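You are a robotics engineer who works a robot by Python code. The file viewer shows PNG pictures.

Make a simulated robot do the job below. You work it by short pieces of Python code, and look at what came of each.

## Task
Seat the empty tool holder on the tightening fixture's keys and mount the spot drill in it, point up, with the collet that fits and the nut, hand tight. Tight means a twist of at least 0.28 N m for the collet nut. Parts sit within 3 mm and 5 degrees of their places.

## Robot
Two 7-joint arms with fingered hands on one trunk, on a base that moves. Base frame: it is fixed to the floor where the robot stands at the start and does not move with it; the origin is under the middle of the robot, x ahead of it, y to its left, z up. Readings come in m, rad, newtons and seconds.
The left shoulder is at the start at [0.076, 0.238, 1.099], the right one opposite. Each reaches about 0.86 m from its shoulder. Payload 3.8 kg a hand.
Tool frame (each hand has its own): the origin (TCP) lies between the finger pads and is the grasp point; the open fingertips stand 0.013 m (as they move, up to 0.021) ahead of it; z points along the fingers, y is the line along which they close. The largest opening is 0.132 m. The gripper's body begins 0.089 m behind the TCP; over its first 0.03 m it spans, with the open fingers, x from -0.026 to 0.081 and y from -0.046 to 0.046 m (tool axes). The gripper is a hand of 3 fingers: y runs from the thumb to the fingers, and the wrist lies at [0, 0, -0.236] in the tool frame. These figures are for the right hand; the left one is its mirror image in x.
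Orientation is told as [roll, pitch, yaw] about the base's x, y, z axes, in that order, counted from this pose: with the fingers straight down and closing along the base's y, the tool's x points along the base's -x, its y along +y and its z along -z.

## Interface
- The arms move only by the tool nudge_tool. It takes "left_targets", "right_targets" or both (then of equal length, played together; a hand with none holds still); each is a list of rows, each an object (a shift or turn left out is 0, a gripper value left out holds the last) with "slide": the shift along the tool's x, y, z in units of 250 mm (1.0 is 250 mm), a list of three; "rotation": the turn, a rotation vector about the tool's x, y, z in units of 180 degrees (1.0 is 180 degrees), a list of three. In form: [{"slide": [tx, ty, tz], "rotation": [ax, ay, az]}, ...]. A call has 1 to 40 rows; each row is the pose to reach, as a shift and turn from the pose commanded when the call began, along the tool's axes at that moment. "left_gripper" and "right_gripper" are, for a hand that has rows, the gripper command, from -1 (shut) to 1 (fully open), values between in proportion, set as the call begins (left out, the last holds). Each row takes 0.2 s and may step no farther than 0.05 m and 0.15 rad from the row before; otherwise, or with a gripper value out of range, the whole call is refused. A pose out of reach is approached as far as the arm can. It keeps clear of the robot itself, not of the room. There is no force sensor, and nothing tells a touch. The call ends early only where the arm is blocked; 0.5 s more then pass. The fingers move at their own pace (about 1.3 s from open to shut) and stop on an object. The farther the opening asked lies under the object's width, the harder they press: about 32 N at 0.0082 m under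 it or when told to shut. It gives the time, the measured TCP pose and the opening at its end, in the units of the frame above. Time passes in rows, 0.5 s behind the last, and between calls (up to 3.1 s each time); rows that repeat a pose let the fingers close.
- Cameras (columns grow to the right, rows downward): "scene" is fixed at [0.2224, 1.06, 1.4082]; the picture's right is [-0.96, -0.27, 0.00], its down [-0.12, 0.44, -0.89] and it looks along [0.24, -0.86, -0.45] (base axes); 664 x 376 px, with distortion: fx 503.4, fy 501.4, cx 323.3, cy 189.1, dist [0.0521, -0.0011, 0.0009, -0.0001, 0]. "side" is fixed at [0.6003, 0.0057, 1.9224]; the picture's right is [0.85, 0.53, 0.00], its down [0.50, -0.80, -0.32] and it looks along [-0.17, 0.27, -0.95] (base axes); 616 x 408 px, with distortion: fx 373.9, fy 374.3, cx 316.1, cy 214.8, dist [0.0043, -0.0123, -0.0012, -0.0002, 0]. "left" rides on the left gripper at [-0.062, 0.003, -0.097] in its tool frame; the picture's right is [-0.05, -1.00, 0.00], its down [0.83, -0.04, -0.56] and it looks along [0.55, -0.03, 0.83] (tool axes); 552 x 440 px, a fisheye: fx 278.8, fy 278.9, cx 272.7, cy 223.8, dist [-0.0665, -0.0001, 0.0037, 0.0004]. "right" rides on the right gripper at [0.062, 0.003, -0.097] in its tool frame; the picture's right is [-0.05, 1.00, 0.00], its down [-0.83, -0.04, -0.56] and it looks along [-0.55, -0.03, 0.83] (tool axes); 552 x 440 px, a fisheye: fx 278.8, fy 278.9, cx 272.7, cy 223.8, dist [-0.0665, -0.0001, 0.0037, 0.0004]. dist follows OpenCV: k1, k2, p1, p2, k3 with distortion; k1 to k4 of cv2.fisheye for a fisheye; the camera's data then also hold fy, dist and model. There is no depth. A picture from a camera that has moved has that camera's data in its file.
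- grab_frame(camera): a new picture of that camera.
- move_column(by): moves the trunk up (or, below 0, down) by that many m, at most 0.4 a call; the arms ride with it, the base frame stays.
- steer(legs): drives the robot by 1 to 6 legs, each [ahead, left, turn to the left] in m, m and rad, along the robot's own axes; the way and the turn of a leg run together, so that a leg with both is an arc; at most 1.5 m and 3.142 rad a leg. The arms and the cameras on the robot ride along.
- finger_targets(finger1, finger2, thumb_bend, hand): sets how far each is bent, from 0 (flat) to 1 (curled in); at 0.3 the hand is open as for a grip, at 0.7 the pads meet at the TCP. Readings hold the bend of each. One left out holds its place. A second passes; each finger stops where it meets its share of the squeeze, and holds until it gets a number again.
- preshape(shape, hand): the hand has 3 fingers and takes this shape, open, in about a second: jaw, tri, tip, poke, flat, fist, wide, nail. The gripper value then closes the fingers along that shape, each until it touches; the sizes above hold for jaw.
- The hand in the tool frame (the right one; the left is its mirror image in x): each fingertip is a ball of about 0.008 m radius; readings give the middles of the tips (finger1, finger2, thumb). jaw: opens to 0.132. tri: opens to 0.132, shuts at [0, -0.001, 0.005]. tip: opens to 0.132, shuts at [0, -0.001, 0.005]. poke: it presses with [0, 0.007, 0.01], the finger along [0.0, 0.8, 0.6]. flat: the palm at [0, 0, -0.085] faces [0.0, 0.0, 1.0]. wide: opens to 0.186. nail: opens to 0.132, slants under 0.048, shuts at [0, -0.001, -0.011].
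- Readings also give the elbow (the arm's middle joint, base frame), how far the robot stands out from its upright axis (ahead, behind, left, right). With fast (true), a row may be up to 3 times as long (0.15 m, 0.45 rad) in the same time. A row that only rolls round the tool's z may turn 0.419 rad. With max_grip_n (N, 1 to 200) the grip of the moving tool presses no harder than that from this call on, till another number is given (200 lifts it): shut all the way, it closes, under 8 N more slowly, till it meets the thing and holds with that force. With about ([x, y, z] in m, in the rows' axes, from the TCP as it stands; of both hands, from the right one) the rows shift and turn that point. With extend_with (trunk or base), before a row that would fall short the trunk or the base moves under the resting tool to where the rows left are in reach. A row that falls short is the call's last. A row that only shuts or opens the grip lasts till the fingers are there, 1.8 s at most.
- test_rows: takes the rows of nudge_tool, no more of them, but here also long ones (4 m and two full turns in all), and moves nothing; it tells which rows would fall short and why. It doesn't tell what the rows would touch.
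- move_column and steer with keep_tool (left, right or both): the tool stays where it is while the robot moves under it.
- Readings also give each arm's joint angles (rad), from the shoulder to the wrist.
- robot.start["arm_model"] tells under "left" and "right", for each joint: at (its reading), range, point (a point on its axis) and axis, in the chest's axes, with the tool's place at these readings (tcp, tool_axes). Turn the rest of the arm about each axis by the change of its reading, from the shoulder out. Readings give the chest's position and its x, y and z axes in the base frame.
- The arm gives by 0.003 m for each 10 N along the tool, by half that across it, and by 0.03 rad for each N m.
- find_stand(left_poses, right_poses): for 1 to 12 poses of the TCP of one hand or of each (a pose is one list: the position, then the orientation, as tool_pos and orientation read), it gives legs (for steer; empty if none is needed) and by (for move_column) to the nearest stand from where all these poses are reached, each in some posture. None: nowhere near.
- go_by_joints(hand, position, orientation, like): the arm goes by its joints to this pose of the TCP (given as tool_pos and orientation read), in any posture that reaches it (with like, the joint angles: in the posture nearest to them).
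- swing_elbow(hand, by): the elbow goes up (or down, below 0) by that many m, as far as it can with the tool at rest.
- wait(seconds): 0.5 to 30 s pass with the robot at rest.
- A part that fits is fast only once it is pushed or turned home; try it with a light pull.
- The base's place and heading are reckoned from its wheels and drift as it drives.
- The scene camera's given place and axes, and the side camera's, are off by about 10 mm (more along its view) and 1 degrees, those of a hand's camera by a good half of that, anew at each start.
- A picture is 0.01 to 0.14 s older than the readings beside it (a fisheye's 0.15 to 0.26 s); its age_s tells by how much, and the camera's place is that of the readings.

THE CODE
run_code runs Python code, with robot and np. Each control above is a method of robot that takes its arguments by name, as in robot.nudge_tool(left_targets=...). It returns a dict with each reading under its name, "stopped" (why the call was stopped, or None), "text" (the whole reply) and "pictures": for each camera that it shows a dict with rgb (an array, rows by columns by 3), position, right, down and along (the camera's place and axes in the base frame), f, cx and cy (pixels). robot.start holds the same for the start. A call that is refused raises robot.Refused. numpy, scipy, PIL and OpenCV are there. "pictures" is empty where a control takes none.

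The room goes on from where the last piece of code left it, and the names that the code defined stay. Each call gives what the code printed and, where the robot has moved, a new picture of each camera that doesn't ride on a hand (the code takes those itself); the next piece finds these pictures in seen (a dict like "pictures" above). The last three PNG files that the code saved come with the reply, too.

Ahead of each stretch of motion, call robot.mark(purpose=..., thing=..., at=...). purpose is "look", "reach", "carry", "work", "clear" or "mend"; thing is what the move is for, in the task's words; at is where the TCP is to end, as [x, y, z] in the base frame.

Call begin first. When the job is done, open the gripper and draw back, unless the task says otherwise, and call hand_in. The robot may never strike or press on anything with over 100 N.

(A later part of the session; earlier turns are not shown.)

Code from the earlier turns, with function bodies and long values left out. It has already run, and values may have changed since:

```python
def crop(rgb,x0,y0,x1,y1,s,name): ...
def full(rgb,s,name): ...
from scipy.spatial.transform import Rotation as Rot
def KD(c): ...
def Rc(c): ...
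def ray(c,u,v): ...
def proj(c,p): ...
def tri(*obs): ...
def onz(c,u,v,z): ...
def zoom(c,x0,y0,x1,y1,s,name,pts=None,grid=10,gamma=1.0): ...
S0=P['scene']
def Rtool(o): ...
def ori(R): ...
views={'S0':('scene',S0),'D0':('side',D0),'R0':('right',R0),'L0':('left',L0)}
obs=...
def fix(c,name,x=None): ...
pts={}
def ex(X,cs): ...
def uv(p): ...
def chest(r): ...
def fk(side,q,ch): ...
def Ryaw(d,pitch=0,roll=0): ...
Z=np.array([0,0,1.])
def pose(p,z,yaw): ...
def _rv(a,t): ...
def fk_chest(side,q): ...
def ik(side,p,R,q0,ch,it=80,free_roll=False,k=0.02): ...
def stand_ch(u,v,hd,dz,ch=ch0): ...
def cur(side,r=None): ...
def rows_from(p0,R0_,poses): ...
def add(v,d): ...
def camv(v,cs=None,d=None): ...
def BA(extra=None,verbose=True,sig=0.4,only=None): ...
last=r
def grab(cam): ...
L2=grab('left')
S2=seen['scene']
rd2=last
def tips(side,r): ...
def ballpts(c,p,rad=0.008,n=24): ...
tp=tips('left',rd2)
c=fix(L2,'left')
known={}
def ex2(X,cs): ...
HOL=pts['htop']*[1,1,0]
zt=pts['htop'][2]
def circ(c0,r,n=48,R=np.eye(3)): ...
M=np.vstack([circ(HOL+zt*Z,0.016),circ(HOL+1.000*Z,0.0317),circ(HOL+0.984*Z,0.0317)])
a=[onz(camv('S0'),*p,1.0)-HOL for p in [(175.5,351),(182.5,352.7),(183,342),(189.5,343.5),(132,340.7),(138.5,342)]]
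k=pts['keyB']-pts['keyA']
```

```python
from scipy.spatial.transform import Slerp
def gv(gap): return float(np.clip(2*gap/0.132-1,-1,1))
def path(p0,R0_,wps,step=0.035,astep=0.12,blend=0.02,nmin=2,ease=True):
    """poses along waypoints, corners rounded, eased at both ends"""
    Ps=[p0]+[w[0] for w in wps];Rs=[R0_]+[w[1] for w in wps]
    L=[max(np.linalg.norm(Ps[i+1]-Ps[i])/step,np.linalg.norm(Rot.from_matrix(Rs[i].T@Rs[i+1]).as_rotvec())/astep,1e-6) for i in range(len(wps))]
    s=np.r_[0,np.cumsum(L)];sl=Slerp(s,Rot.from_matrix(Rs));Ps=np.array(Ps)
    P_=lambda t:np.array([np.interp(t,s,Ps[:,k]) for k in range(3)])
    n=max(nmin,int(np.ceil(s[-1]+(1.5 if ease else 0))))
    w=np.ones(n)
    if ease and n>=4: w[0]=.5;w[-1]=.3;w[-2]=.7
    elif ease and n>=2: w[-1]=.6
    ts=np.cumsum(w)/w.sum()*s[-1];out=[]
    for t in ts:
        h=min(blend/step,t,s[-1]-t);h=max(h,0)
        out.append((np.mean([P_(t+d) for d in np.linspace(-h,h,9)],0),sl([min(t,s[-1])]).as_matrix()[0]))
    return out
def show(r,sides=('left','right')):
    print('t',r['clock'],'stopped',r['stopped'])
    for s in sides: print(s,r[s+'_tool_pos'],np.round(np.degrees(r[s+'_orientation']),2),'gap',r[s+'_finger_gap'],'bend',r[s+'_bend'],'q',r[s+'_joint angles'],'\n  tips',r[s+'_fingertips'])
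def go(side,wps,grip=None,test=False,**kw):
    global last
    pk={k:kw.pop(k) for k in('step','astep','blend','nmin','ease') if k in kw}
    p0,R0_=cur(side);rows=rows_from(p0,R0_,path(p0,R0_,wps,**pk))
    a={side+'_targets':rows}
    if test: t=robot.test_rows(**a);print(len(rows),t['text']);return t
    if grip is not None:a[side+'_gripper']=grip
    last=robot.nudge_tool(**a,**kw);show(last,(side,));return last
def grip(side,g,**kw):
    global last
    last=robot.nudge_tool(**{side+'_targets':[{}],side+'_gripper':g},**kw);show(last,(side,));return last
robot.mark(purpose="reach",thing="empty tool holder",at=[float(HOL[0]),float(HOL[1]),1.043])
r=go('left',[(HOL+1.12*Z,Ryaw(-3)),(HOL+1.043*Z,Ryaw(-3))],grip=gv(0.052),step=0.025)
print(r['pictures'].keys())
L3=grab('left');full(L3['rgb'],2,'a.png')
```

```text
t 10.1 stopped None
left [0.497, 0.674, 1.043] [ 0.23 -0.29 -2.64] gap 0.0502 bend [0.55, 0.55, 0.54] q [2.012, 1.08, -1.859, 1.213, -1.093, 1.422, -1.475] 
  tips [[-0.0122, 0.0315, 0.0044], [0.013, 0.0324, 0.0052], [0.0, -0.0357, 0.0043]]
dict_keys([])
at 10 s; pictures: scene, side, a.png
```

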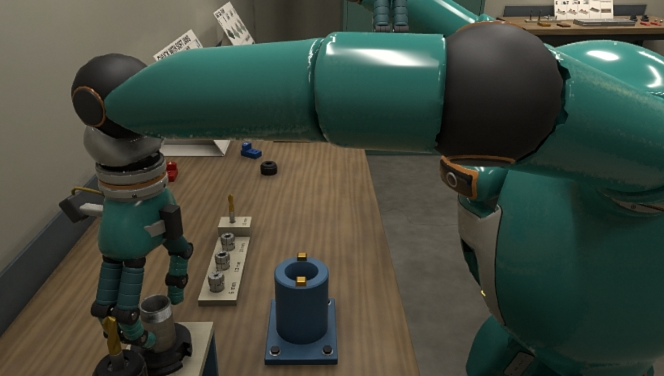

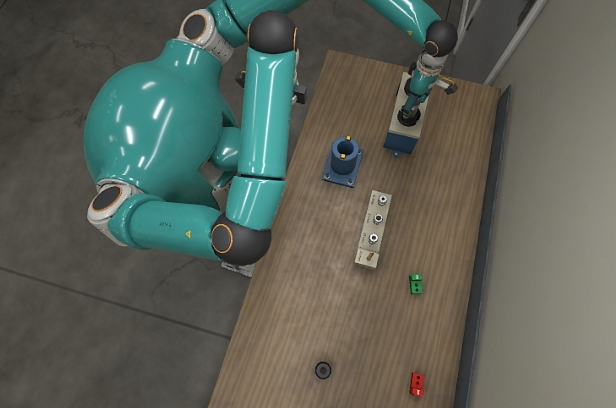

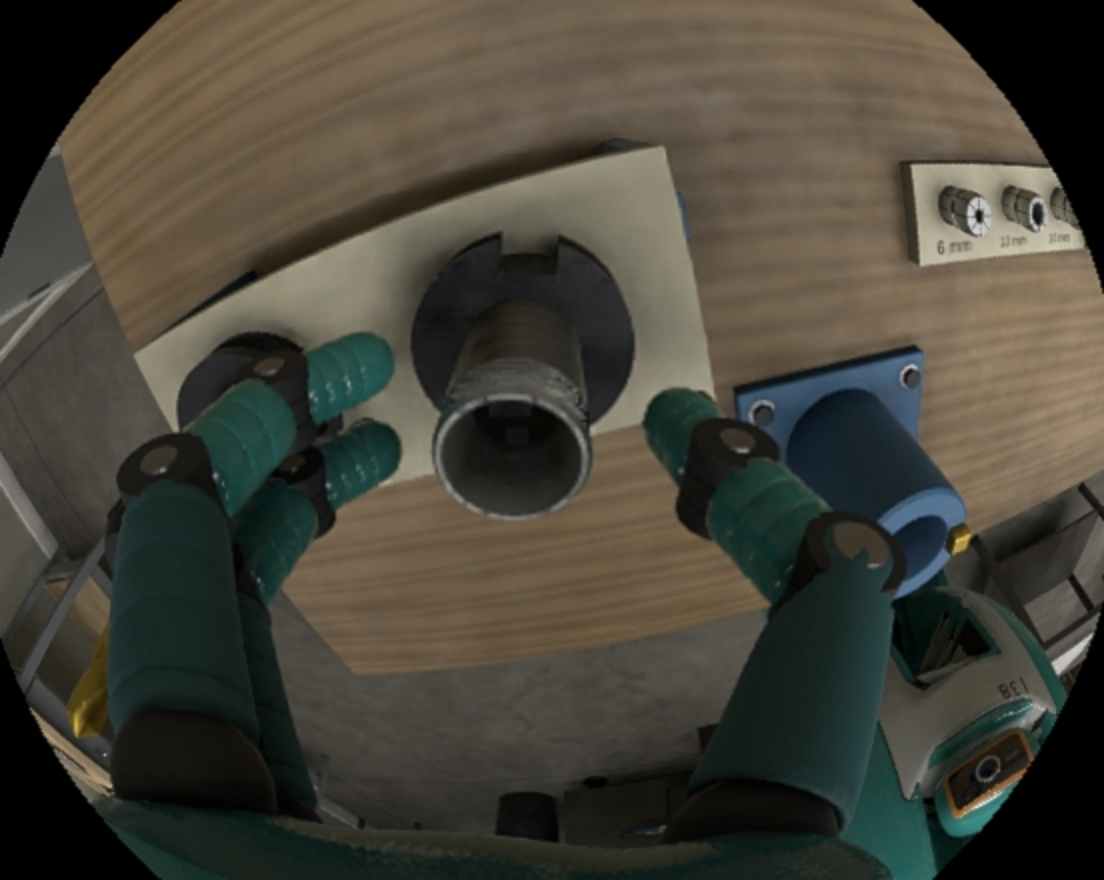

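```python
rd3=last;views['L3']=('left',L3);tp3=tips('left',rd3)
c=camv('L3')
M=np.vstack([circ(HOL+zt*Z,0.0155),circ(HOL+1.002*Z,0.0315)])
zoom(L3,160,105,360,270,6,'a.png',pts=np.vstack([proj(c,M)]+[ballpts(c,p) for p in tp3]),gamma=0.6)
p,R=cur('left');print(R.T@(HOL+zt*Z-p))
```

```text
[ 0.0003 -0.0015 -0.0135]
at 10 s; pictures: a.png
```

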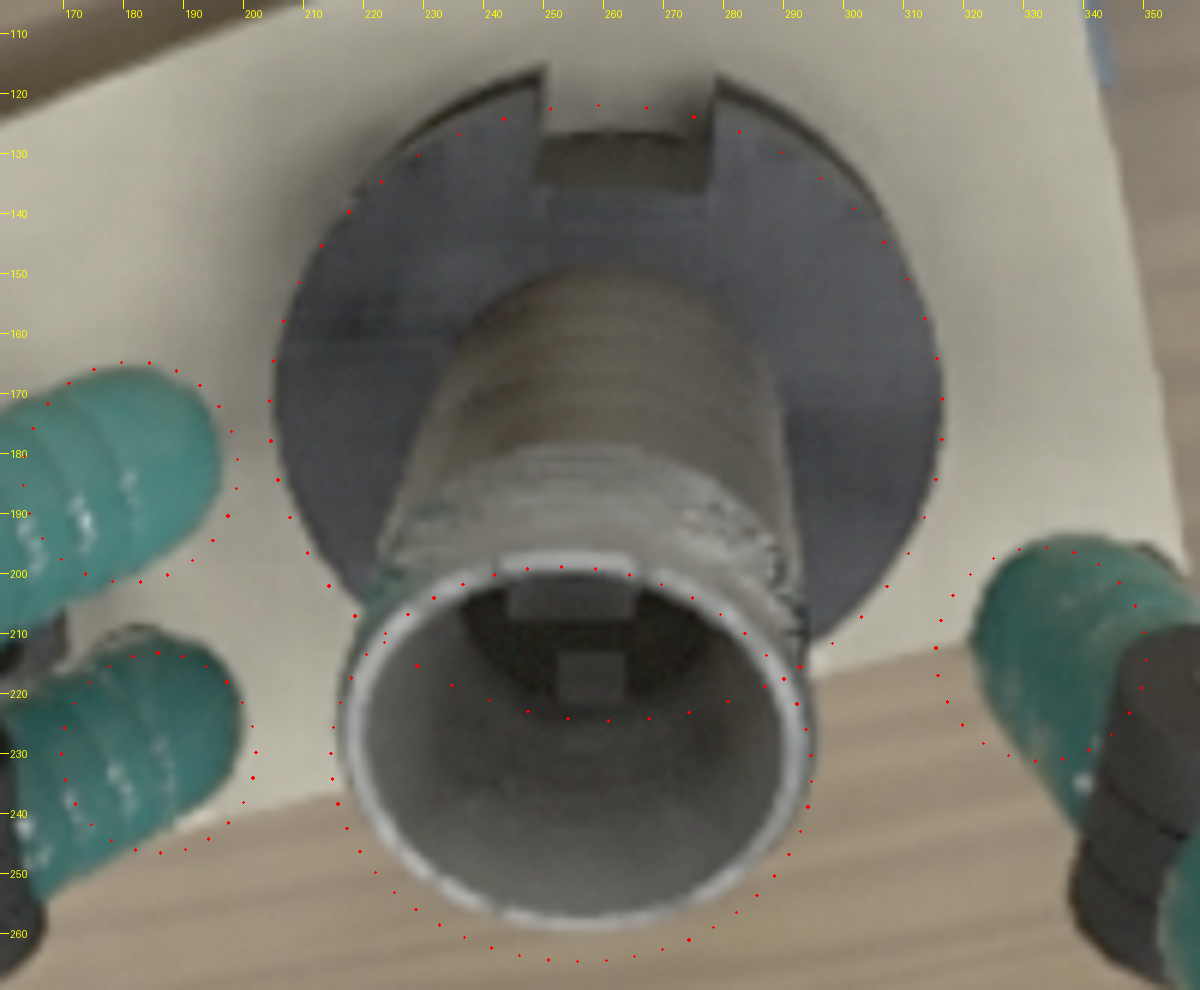

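```python
add('L3',{'htop':(256.2,229.2),'rack10':(332,72.6),'c6':(489.6,107.5),'b11':(381.5,206.3),'b10':(455.6,188)})
for n,p,b in zip(['lf1b','lf2b','lthb'],tp3,[(179,183.5),(183.5,226.5),(338.5,211.5)]):
    pass
BA(ex2,only=['htop','keyA','keyB','rack10','c6','b11','b10'])
HOL=pts['htop']*[1,1,0];FIX=(pts['keyA']+pts['keyB'])/2*[1,1,0];zt=pts['htop'][2]
p,R=cur('left');print(R.T@(HOL+zt*Z-p))
r=grip('left',-1)
L4=grab('left');full(L4['rgb'],2,'a.png');rd4=last
```

```text
keyA [0.4039 0.4565 0.9961] [1.2 1.1 1.2] {'S0': (0.2, -0.1), 'D0': (0.0, -0.2), 'R0': (-0.1, 0.4), 'R1': (-0.1, -0.1), 'L1': (-0.2, -0.1)}
keyB [0.387  0.5131 0.9961] [1.1 1.  1.2] {'S0': (0.0, 0.2), 'D0': (-0.1, -0.0), 'R0': (0.0, 0.2), 'L0': (0.0, 0.1), 'R1': (-0.2, 0.3), 'L1': (-0.1, 0.1), 'L2': (0.0, 0.1)}
b10 [0.445  0.4447 0.8949] [1.3 1.3 1.5] {'D0': (0.3, 0.2), 'R0': (-0.1, 0.1), 'R1': (0.1, -0.1), 'L2': (-0.1, 0.0), 'L3': (0.1, 0.2)}
c6 [0.5558 0.4375 0.918 ] [1.2 1.3 1.5] {'S0': (0.1, -0.1), 'D0': (0.0, 0.1), 'R1': (-0.0, -0.1), 'L2': (0.1, -0.0), 'L3': (-0.3, -0.1)}
htop [0.4967 0.6722 1.056 ] [0.8 0.7 0.9] {'S0': (0.4, -0.1), 'D0': (-0.0, 0.3), 'L2': (-0.0, -0.4), 'L3': (-0.1, 0.1)}
rack10 [0.5553 0.6318 0.9831] [0.9 0.8 1.1] {'S0': (0.1, -0.0), 'D0': (-0.4, -0.1), 'R0': (-0.3, -0.1), 'R1': (-0.3, -0.3), 'L2': (-0.5, 0.1), 'L3': (0.1, -0.2)}
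b11 [0.4158 0.5449 0.8946] [1.3 1.1 1.5] {'L1': (0.3, -0.1), 'S0': (-0.2, 0.5), 'L2': (0.0, 0.0), 'L3': (0.1, 0.2)}
scene [ 0.0133 -0.0009  0.0202  0.0171  0.0124 -0.0031] [0.0018 0.0016 0.0022 0.003  0.003  0.0032]
side [-0.0007  0.0058 -0.0035  0.0028  0.0012  0.0018] [0.0044 0.0053 0.0043 0.0049 0.0042 0.0032]
left [ 0.0068  0.0027 -0.0039 -0.0006  0.0018  0.0032] [0.0008 0.0009 0.001  0.0033 0.0033 0.0027]
right [ 0.0002  0.0043 -0.0044  0.005  -0.0046  0.0077] [0.002  0.0022 0.002  0.0039 0.0037 0.0035]
R0 [ 0.0001  0.0012 -0.0006  0.0004 -0.0015 -0.0024]
L0 [ 0.0022  0.0024  0.0004  0.0009  0.0026 -0.0011]
R1 [ 0.      0.0001 -0.      0.0005 -0.0004  0.0008]
L1 [ 0.      0.      0.0002 -0.0004 -0.0005  0.0003]
L2 [ 0.0003 -0.0006  0.0003  0.002   0.0003 -0.0004]
L3 [-0.0002  0.0006 -0.0006 -0.0015  0.0003  0.0005]
[ 0.0001 -0.0018 -0.013 ]
t 11.8 stopped None
left [0.4959, 0.6723, 1.0422] [ 0.23 -0.29 -2.64] gap 0.0232 bend [0.65, 0.64, 0.62] q [2.014, 1.08, -1.861, 1.216, -1.093, 1.421, -1.47] 
  tips [[-0.012, 0.0171, 0.0055], [0.0119, 0.0176, 0.0047], [-0.0001, -0.0198, 0.0041]]
at 12 s; pictures: scene, side, a.png
```

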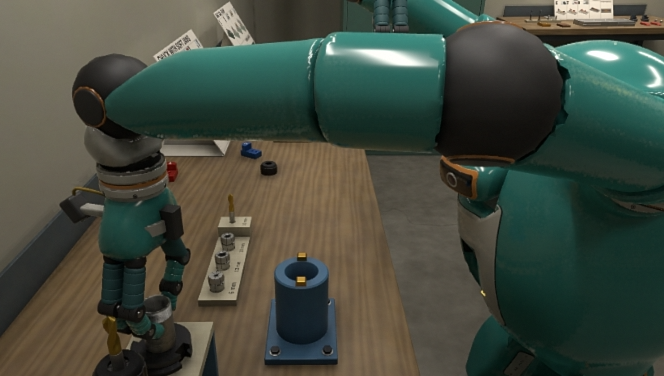

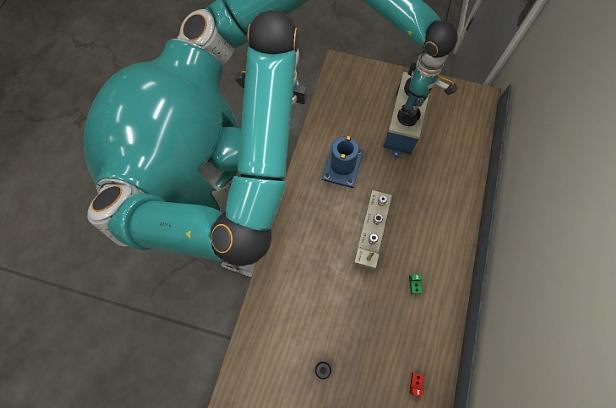

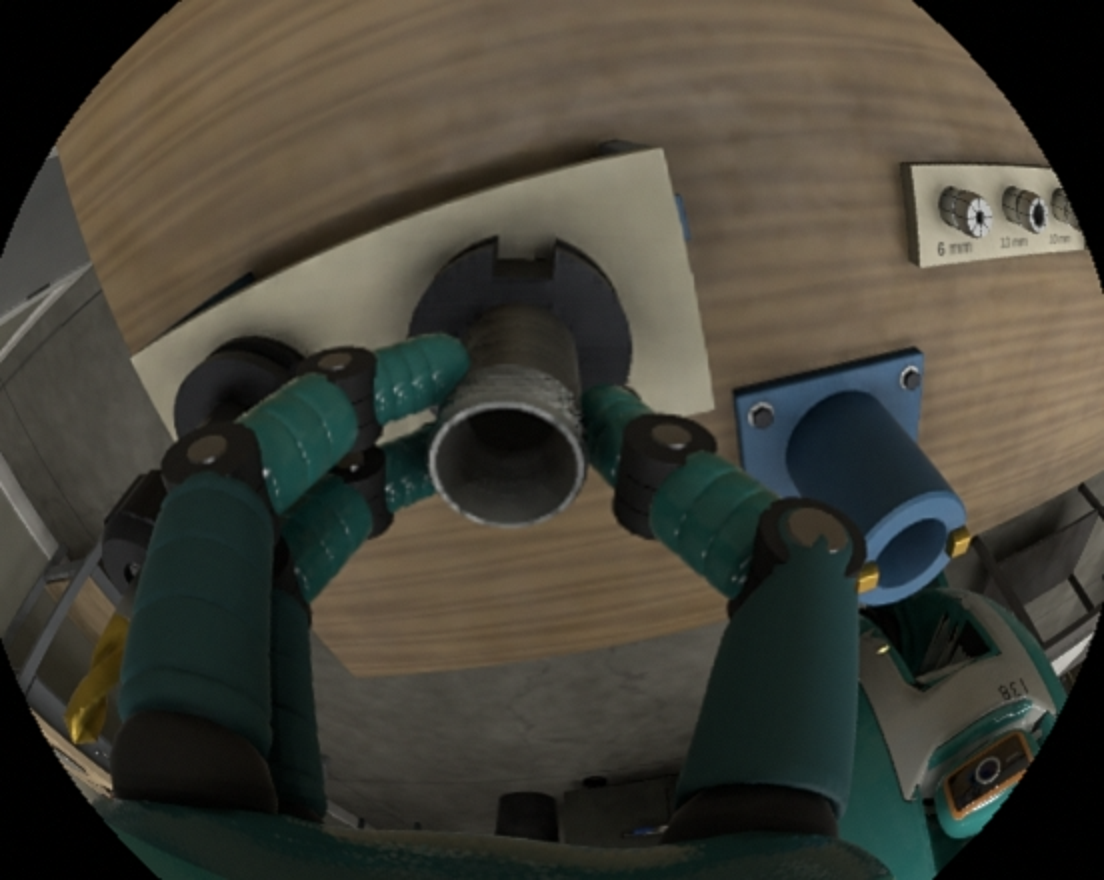

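```python
p,R=cur('left')
t=go('left',[(p+0.13*Z,R),(FIX+1.172*Z,Ryaw(-73.4))],test=True)
robot.mark(purpose="carry",thing="empty tool holder",at=[float(FIX[0]),float(FIX[1]),1.047])
if 'fall short' not in t['text']:
    r=go('left',[(p+0.13*Z,R)],step=0.02)
    L5=grab('left');full(L5['rgb'],2,'a.png');rd5=last
    S5=grab('scene');zoom(S5,70,150,260,376,5,'b.png',gamma=0.7)
```

```text
16 every row is in reach
left fingertips at the last pose, as now bent (base frame): [[0.415, 0.479, 1.169], [0.41, 0.502, 1.168], [0.377, 0.48, 1.17]]
t 14.9 stopped None
left [0.4962, 0.6736, 1.1719] [ 0.11 -0.29 -2.64] gap 0.0229 bend [0.65, 0.64, 0.63] q [2.187, 1.025, -1.815, 0.97, -1.045, 1.71, -1.569] 
  tips [[-0.012, 0.0171, 0.0055], [0.0112, 0.019, 0.0048], [0.0001, -0.019, 0.0021]]
at 15 s; pictures: scene, side, a.png, b.png
```

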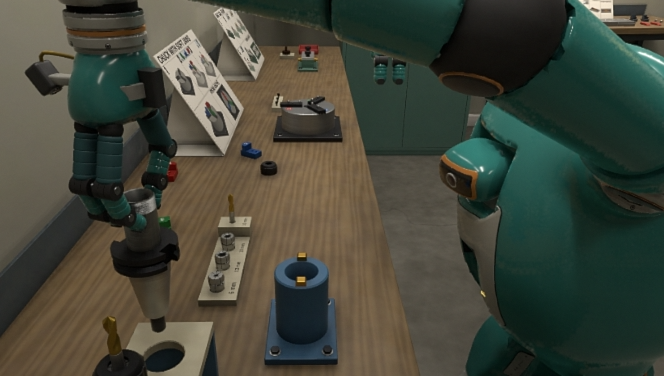

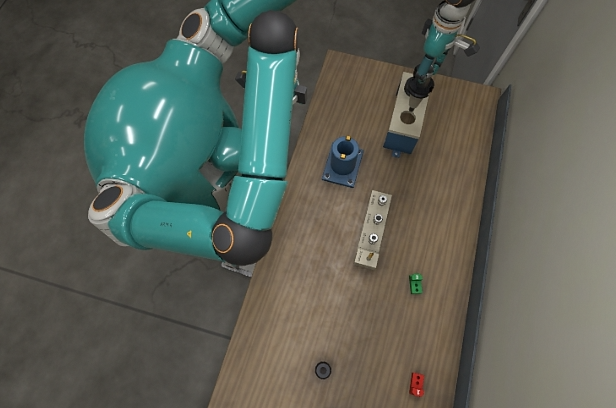

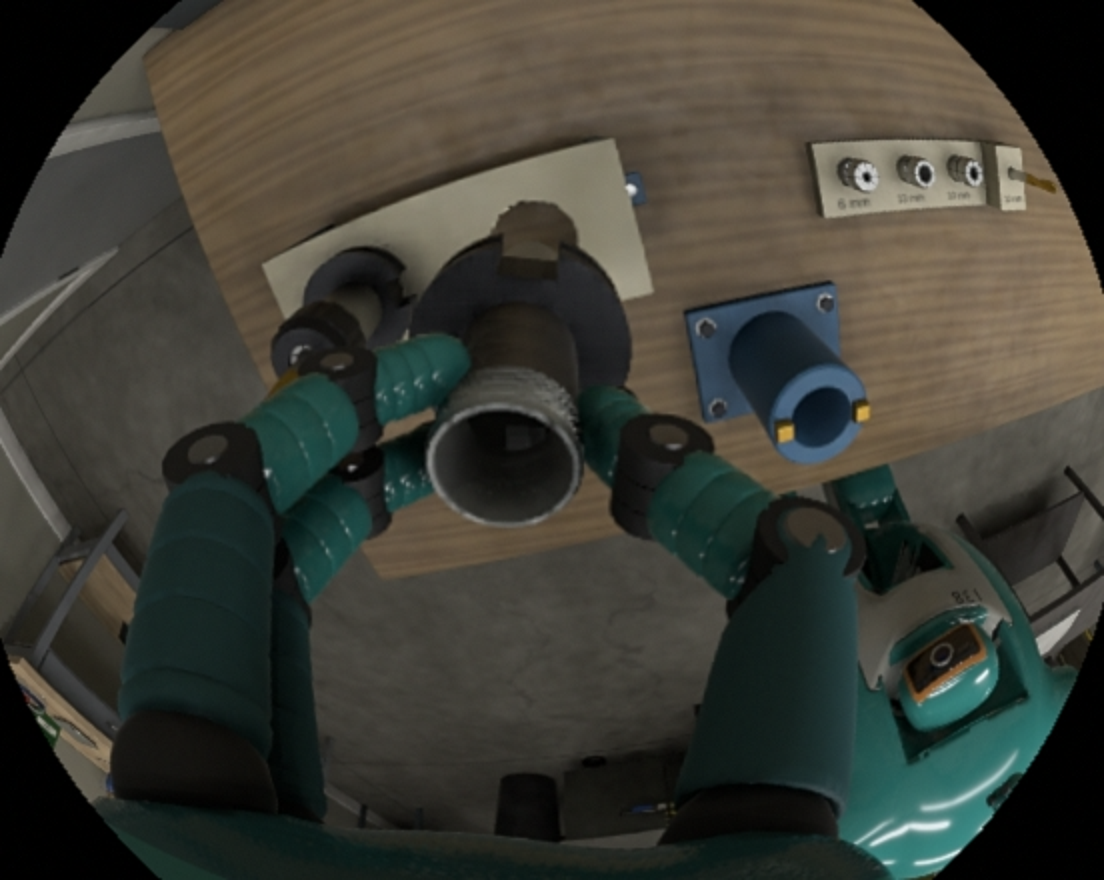

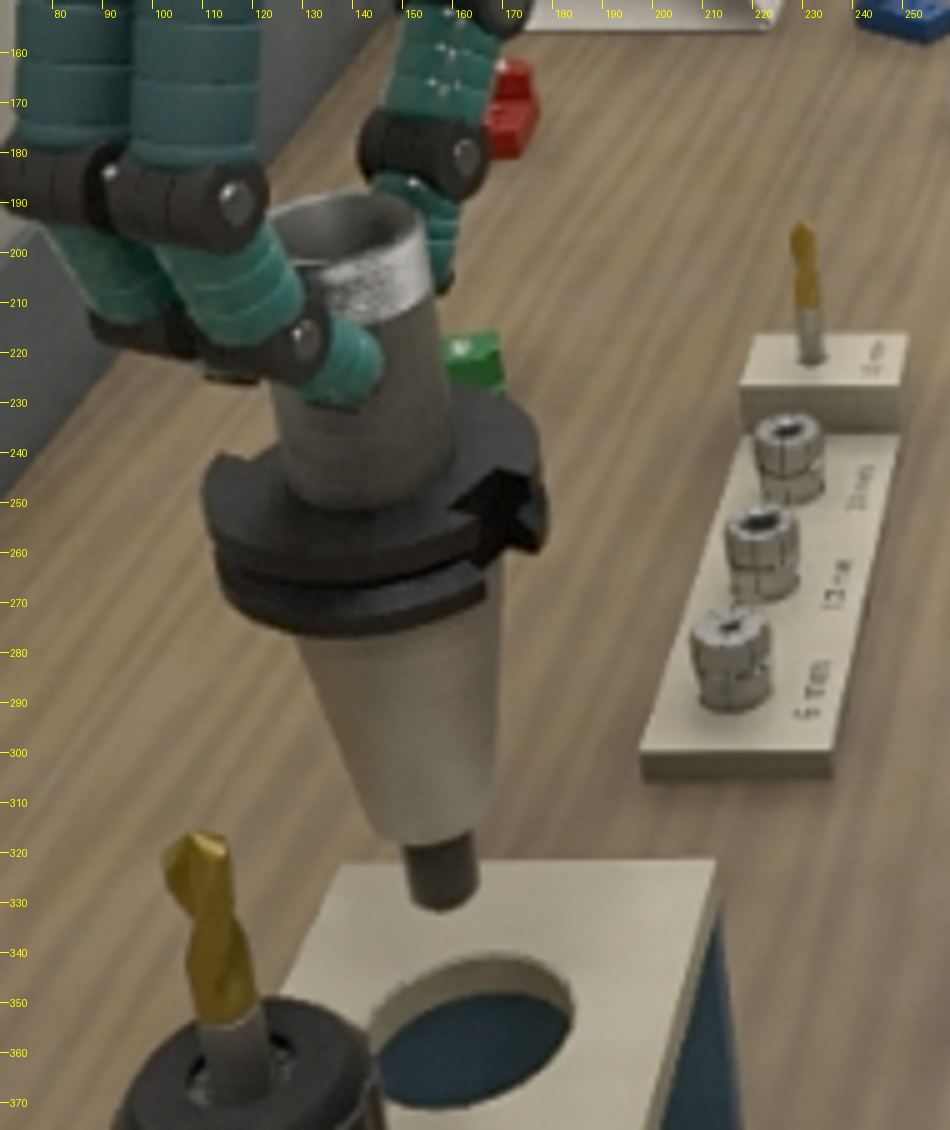

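```python
views['L5']=('left',L5)
zoom(L5,330,130,445,240,9,'a.png',gamma=0.8)
p,R=cur('left')
c=camv('S0')
M=np.vstack([circ(p+0.0138*Z,0.015),circ(p-0.040*Z,0.0315),circ(p-0.059*Z,0.0315),circ(p-0.127*Z,0.0125),circ(p-0.147*Z,0.0075)])
zoom(S5,100,180,190,345,7,'b.png',pts=proj(c,M),gamma=0.7)
zoom(L5,195,105,330,270,7,'c.png',pts=proj(camv('L5'),M[:144]),gamma=0.6)
```

```text
at 15 s; pictures: a.png, b.png, c.png
```

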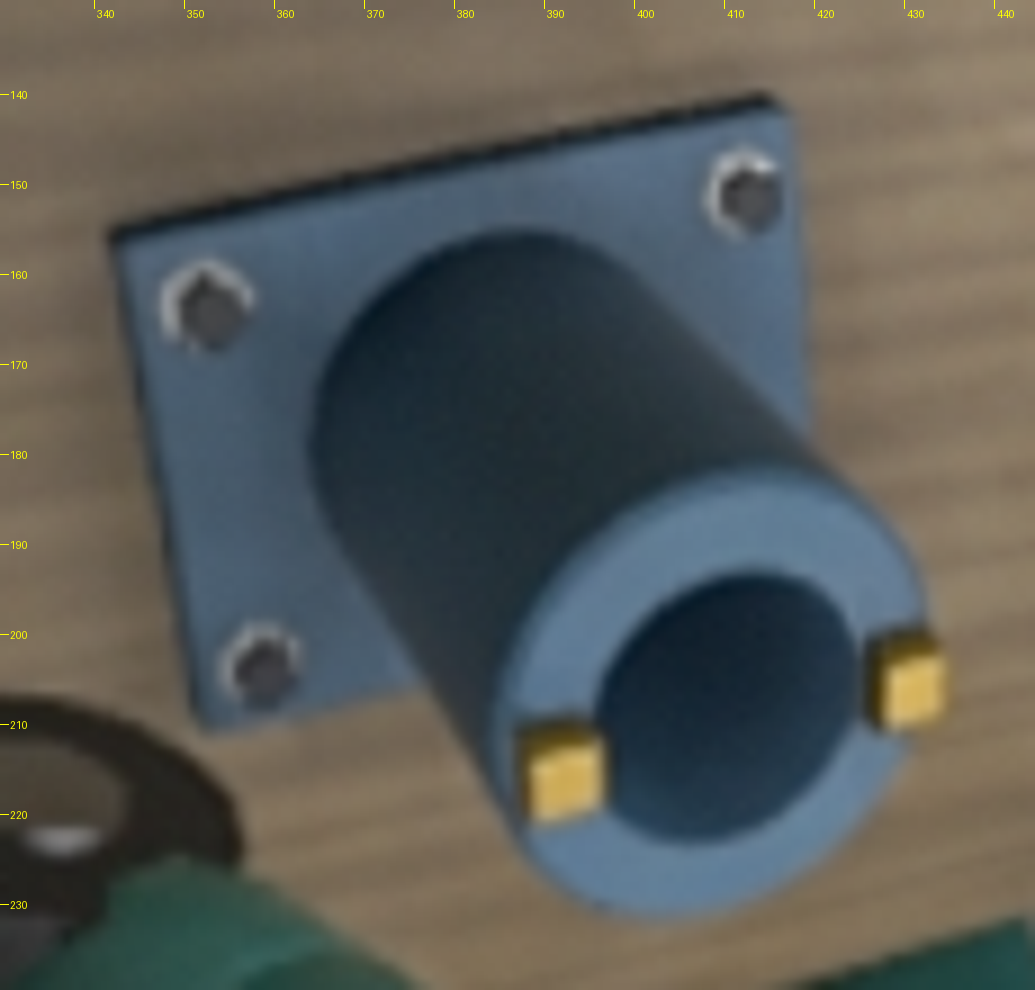

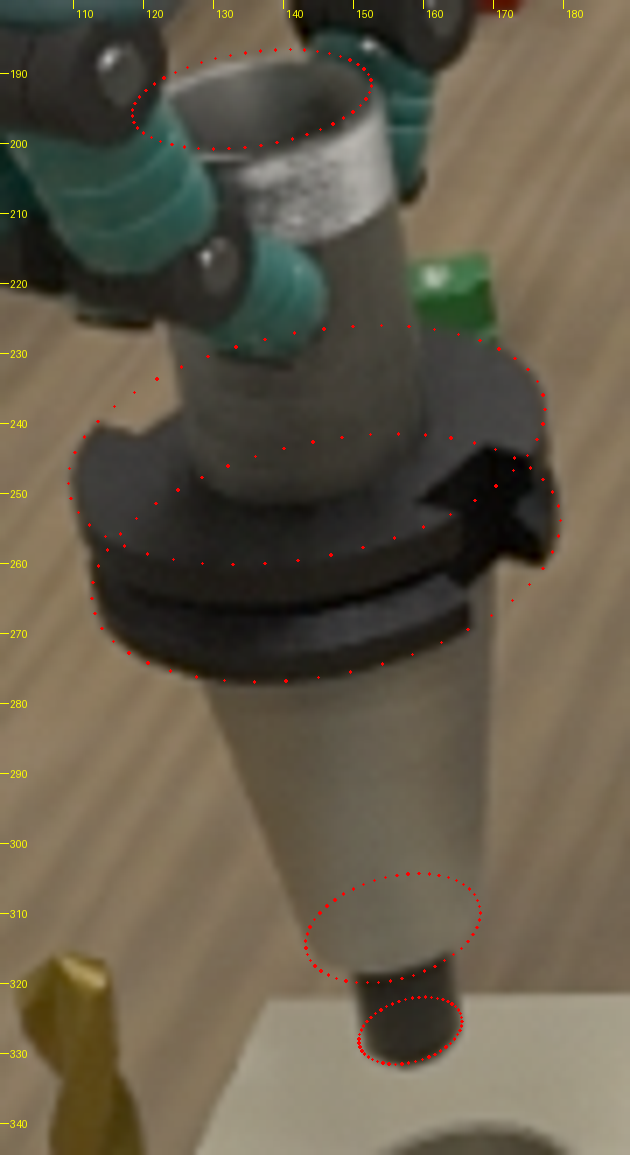

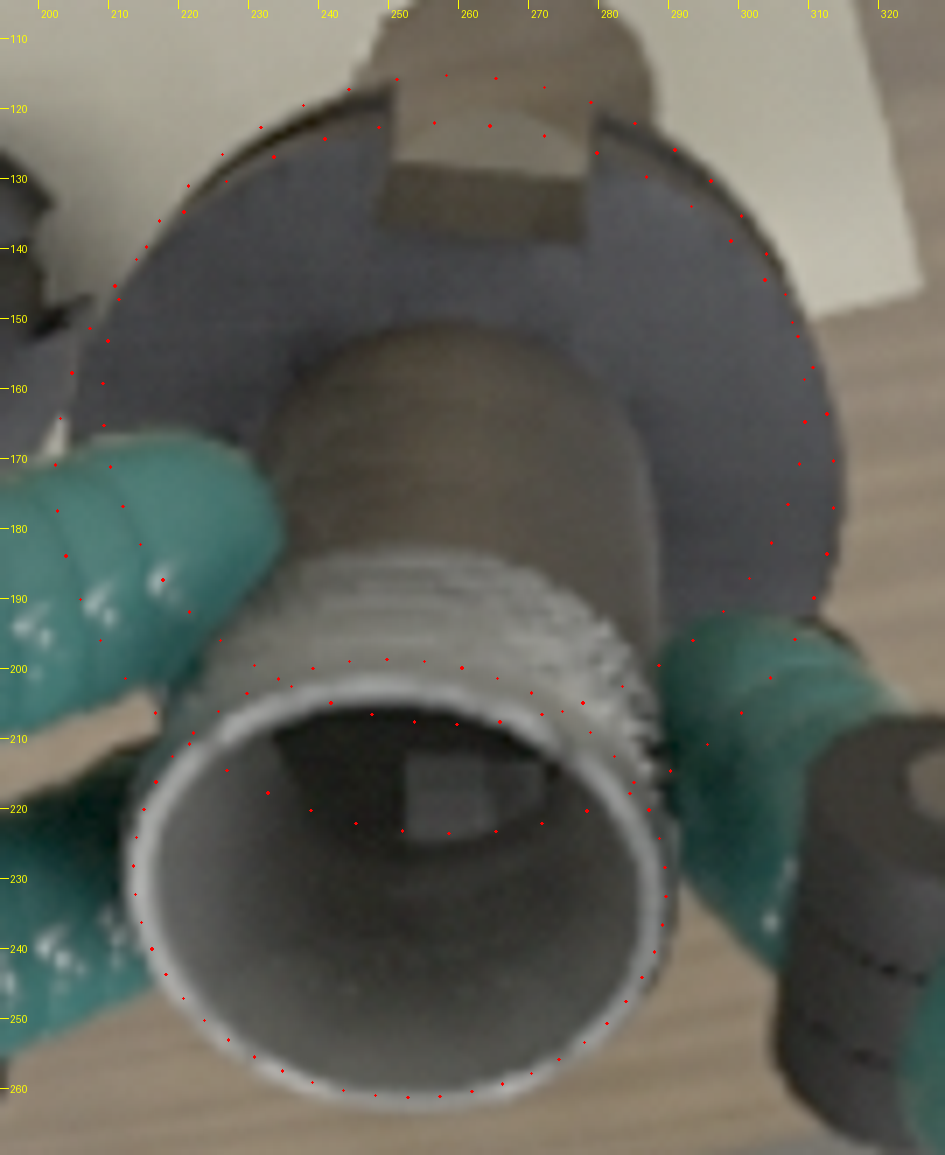

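```python
add('L5',{'keyA':(430.8,206),'keyB':(392.3,216.2),'b11':(353,164),'b10':(412.8,151.4),'b01':(358.8,204),'rack00':(326.5,145.3)})
BA(ex2,only=['keyA','keyB'])
FIX=(pts['keyA']+pts['keyB'])/2*[1,1,0]
k=pts['keyB']-pts['keyA'];kang=np.degrees(np.arctan2(k[1],k[0]));print(FIX,kang)
p,R=cur('left');c=camv('L5')
a=np.array([onz(c,*q,p[2]-0.04) for q in [(248,137.5),(278,139.3)]]);d=a[0]-a[1]
sl=np.degrees(np.arctan2(d[1],d[0]))-90;yaw=np.degrees(last['left_orientation'][2]);print('slot',sl,'yaw',yaw,np.linalg.norm(d),a.mean(0)-p)
yF=kang-180-(sl-yaw);print(yF)
assert abs(yF+73.4)<4
r=go('left',[(FIX+1.172*Z,Ryaw(yF)),(FIX+1.075*Z,Ryaw(yF))],step=0.025,astep=0.14,blend=0.012)
L6=grab('left');full(L6['rgb'],2,'a.png');rd6=last
S6=grab('scene');zoom(S6,240,130,370,340,5,'b.png',gamma=0.7)
R6=grab('right');zoom(R6,305,125,430,260,8,'c.png',gamma=0.7)
```

```text
keyA [0.4037 0.4565 0.9961] [1.2 1.1 1.2] {'S0': (0.2, -0.1), 'D0': (-0.0, -0.2), 'R0': (-0.1, 0.4), 'R1': (-0.1, -0.1), 'L1': (-0.1, -0.0), 'L5': (-0.1, -0.1)}
keyB [0.3868 0.5132 0.9961] [1.1 1.  1.2] {'S0': (0.0, 0.2), 'D0': (-0.1, -0.0), 'R0': (0.1, 0.2), 'L0': (0.0, 0.1), 'R1': (-0.2, 0.3), 'L1': (-0.1, 0.1), 'L2': (0.0, 0.1), 'L5': (-0.0, -0.0)}
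scene [ 0.0132 -0.001   0.0199  0.0169  0.0127 -0.0029] [0.0018 0.0016 0.0022 0.0029 0.003  0.0032]
side [-0.0009  0.0058 -0.0037  0.0029  0.0012  0.0023] [0.0044 0.0053 0.0042 0.0049 0.0042 0.0032]
left [ 0.0067  0.0027 -0.0038 -0.0005  0.0012  0.0032] [0.0008 0.0008 0.0009 0.0032 0.0032 0.0027]
right [ 0.0002  0.0042 -0.0045  0.0052 -0.0046  0.0081] [0.002  0.0021 0.002  0.0039 0.0037 0.0035]
R0 [ 0.0001  0.0011 -0.0007  0.0005 -0.0017 -0.0024]
L0 [ 0.0024  0.0026  0.0004  0.0008  0.0027 -0.0009]
R1 [ 0.      0.0001 -0.      0.0005 -0.0004  0.0009]
L1 [ 0.0001  0.      0.0002 -0.0004 -0.0004  0.0005]
L2 [ 0.0005 -0.0005  0.0002  0.0019  0.0005 -0.0002]
L3 [-0.0001  0.0007 -0.0006 -0.0017  0.0005  0.0006]
L5 [-0.0003 -0.0001  0.0002  0.0002 -0.0006 -0.0005]
[0.3952 0.4848 0.    ] 106.56687456482688
slot -3.967282128167895 yaw -2.635605857601787 0.01583908419755258 [ 0.0225 -0.0027 -0.04  ]
-72.10144916460702
t 18.9 stopped None
left [0.3946, 0.4836, 1.0755] [ -0.11  -0.11 -72.31] gap 0.0226 bend [0.65, 0.64, 0.63] q [2.176, 1.143, -1.686, 1.913, -1.103, 1.405, -2.005] 
  tips [[-0.012, 0.0171, 0.0055], [0.0127, 0.0181, 0.0055], [0.0001, -0.019, 0.0021]]
at 19 s; pictures: scene, side, a.png, b.png, c.png
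```

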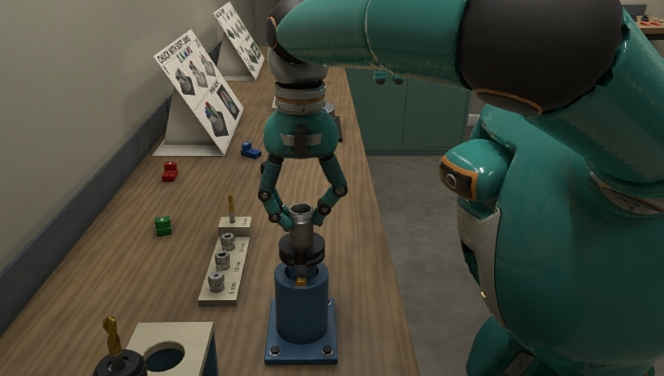

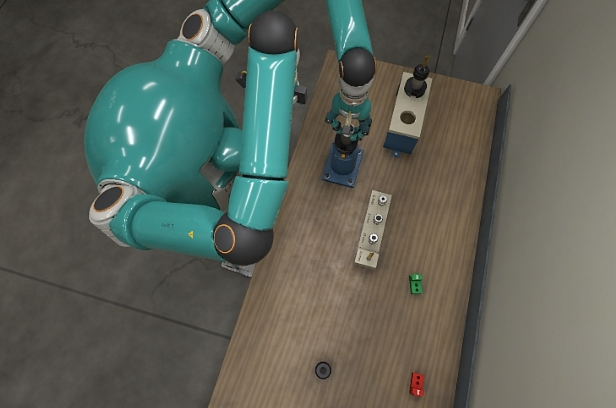

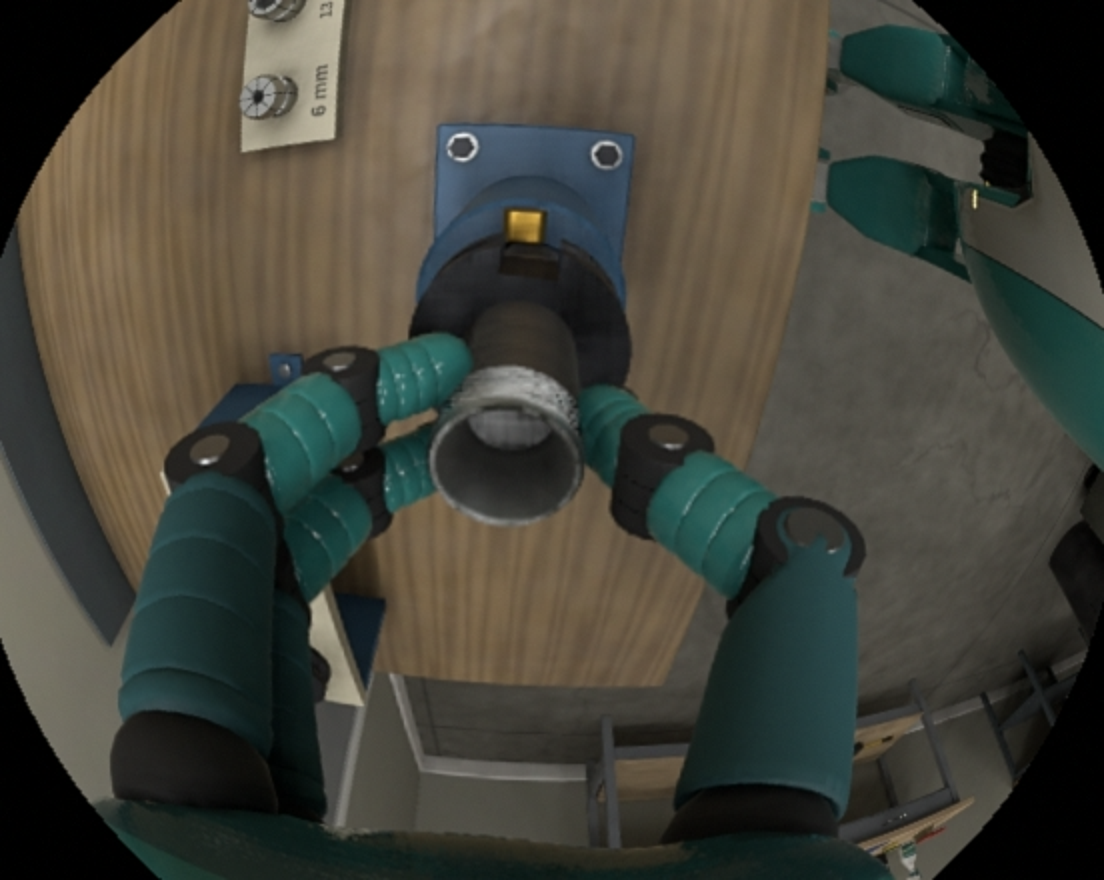

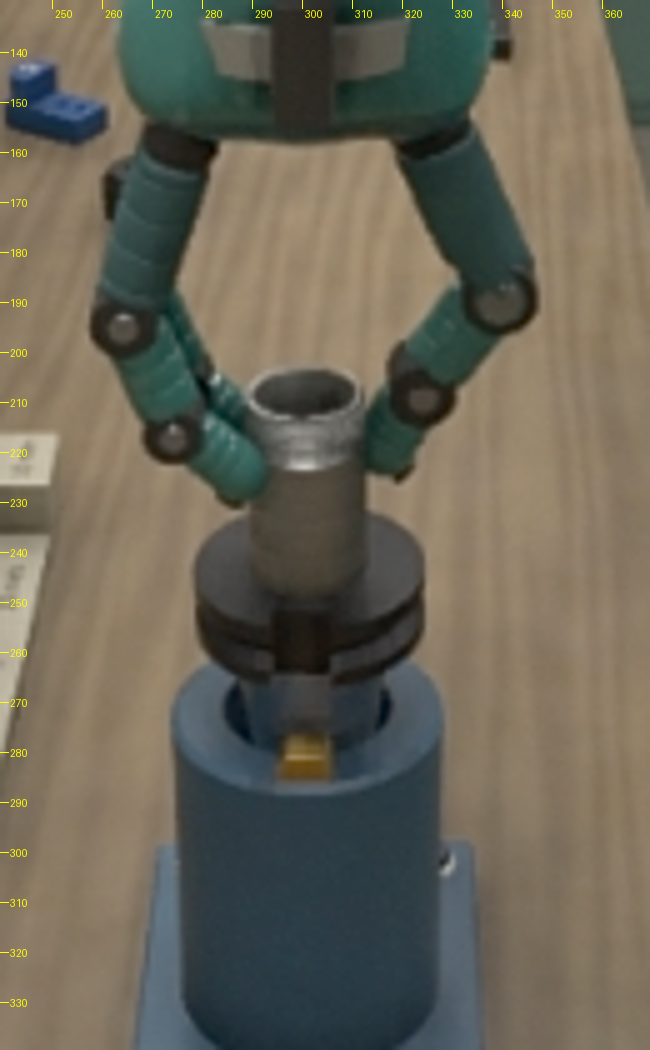

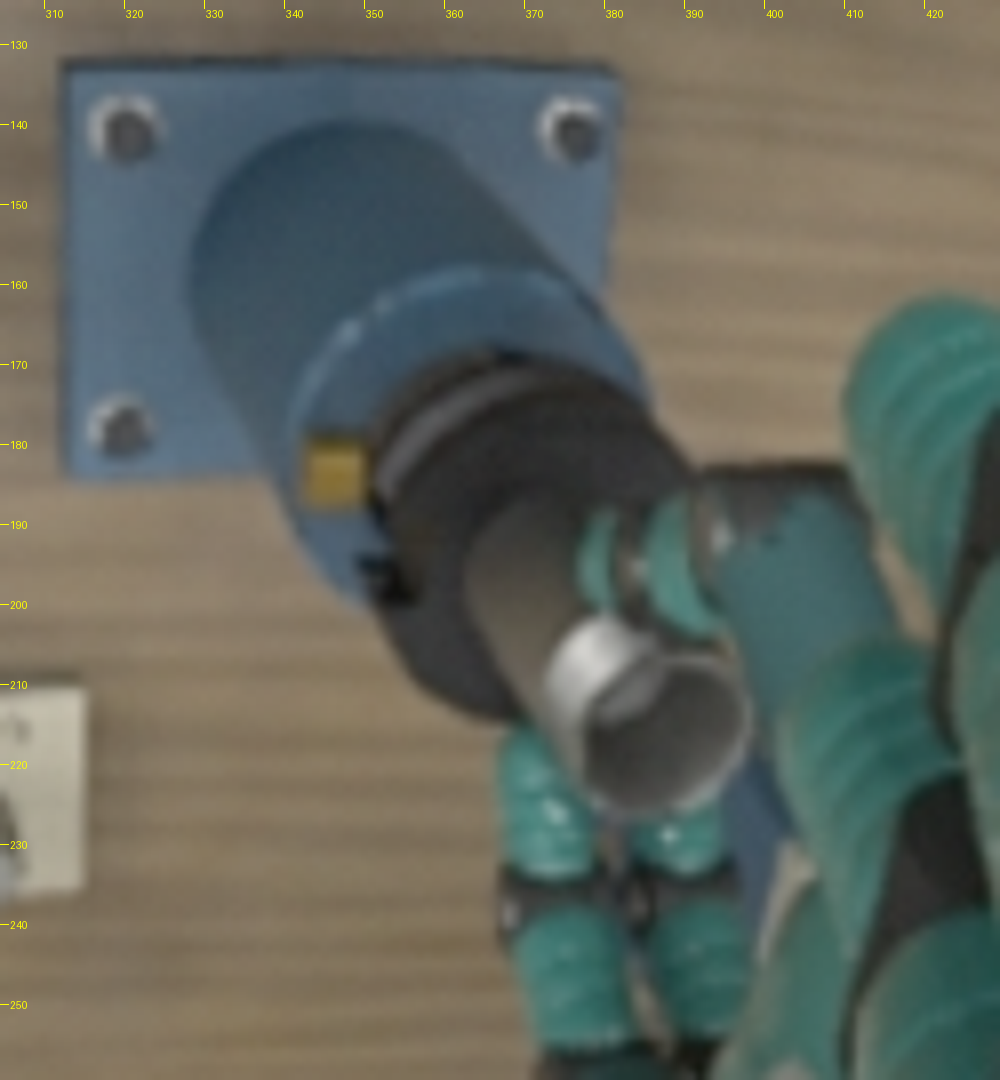

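```python
views['L6']=('left',L6);c=camv('L6');p,R=cur('left')
zoom(L6,200,55,330,160,9,'a.png',gamma=0.55)
zoom(S6,270,225,335,295,14,'b.png',gamma=0.55)
print(proj(c,pts['keyA']),proj(c,pts['b00']),proj(c,pts['b10']))
```

```text
[263.0912 109.6597] [303.5814  75.097 ] [231.3398  70.9635]
at 19 s; pictures: a.png, b.png
```

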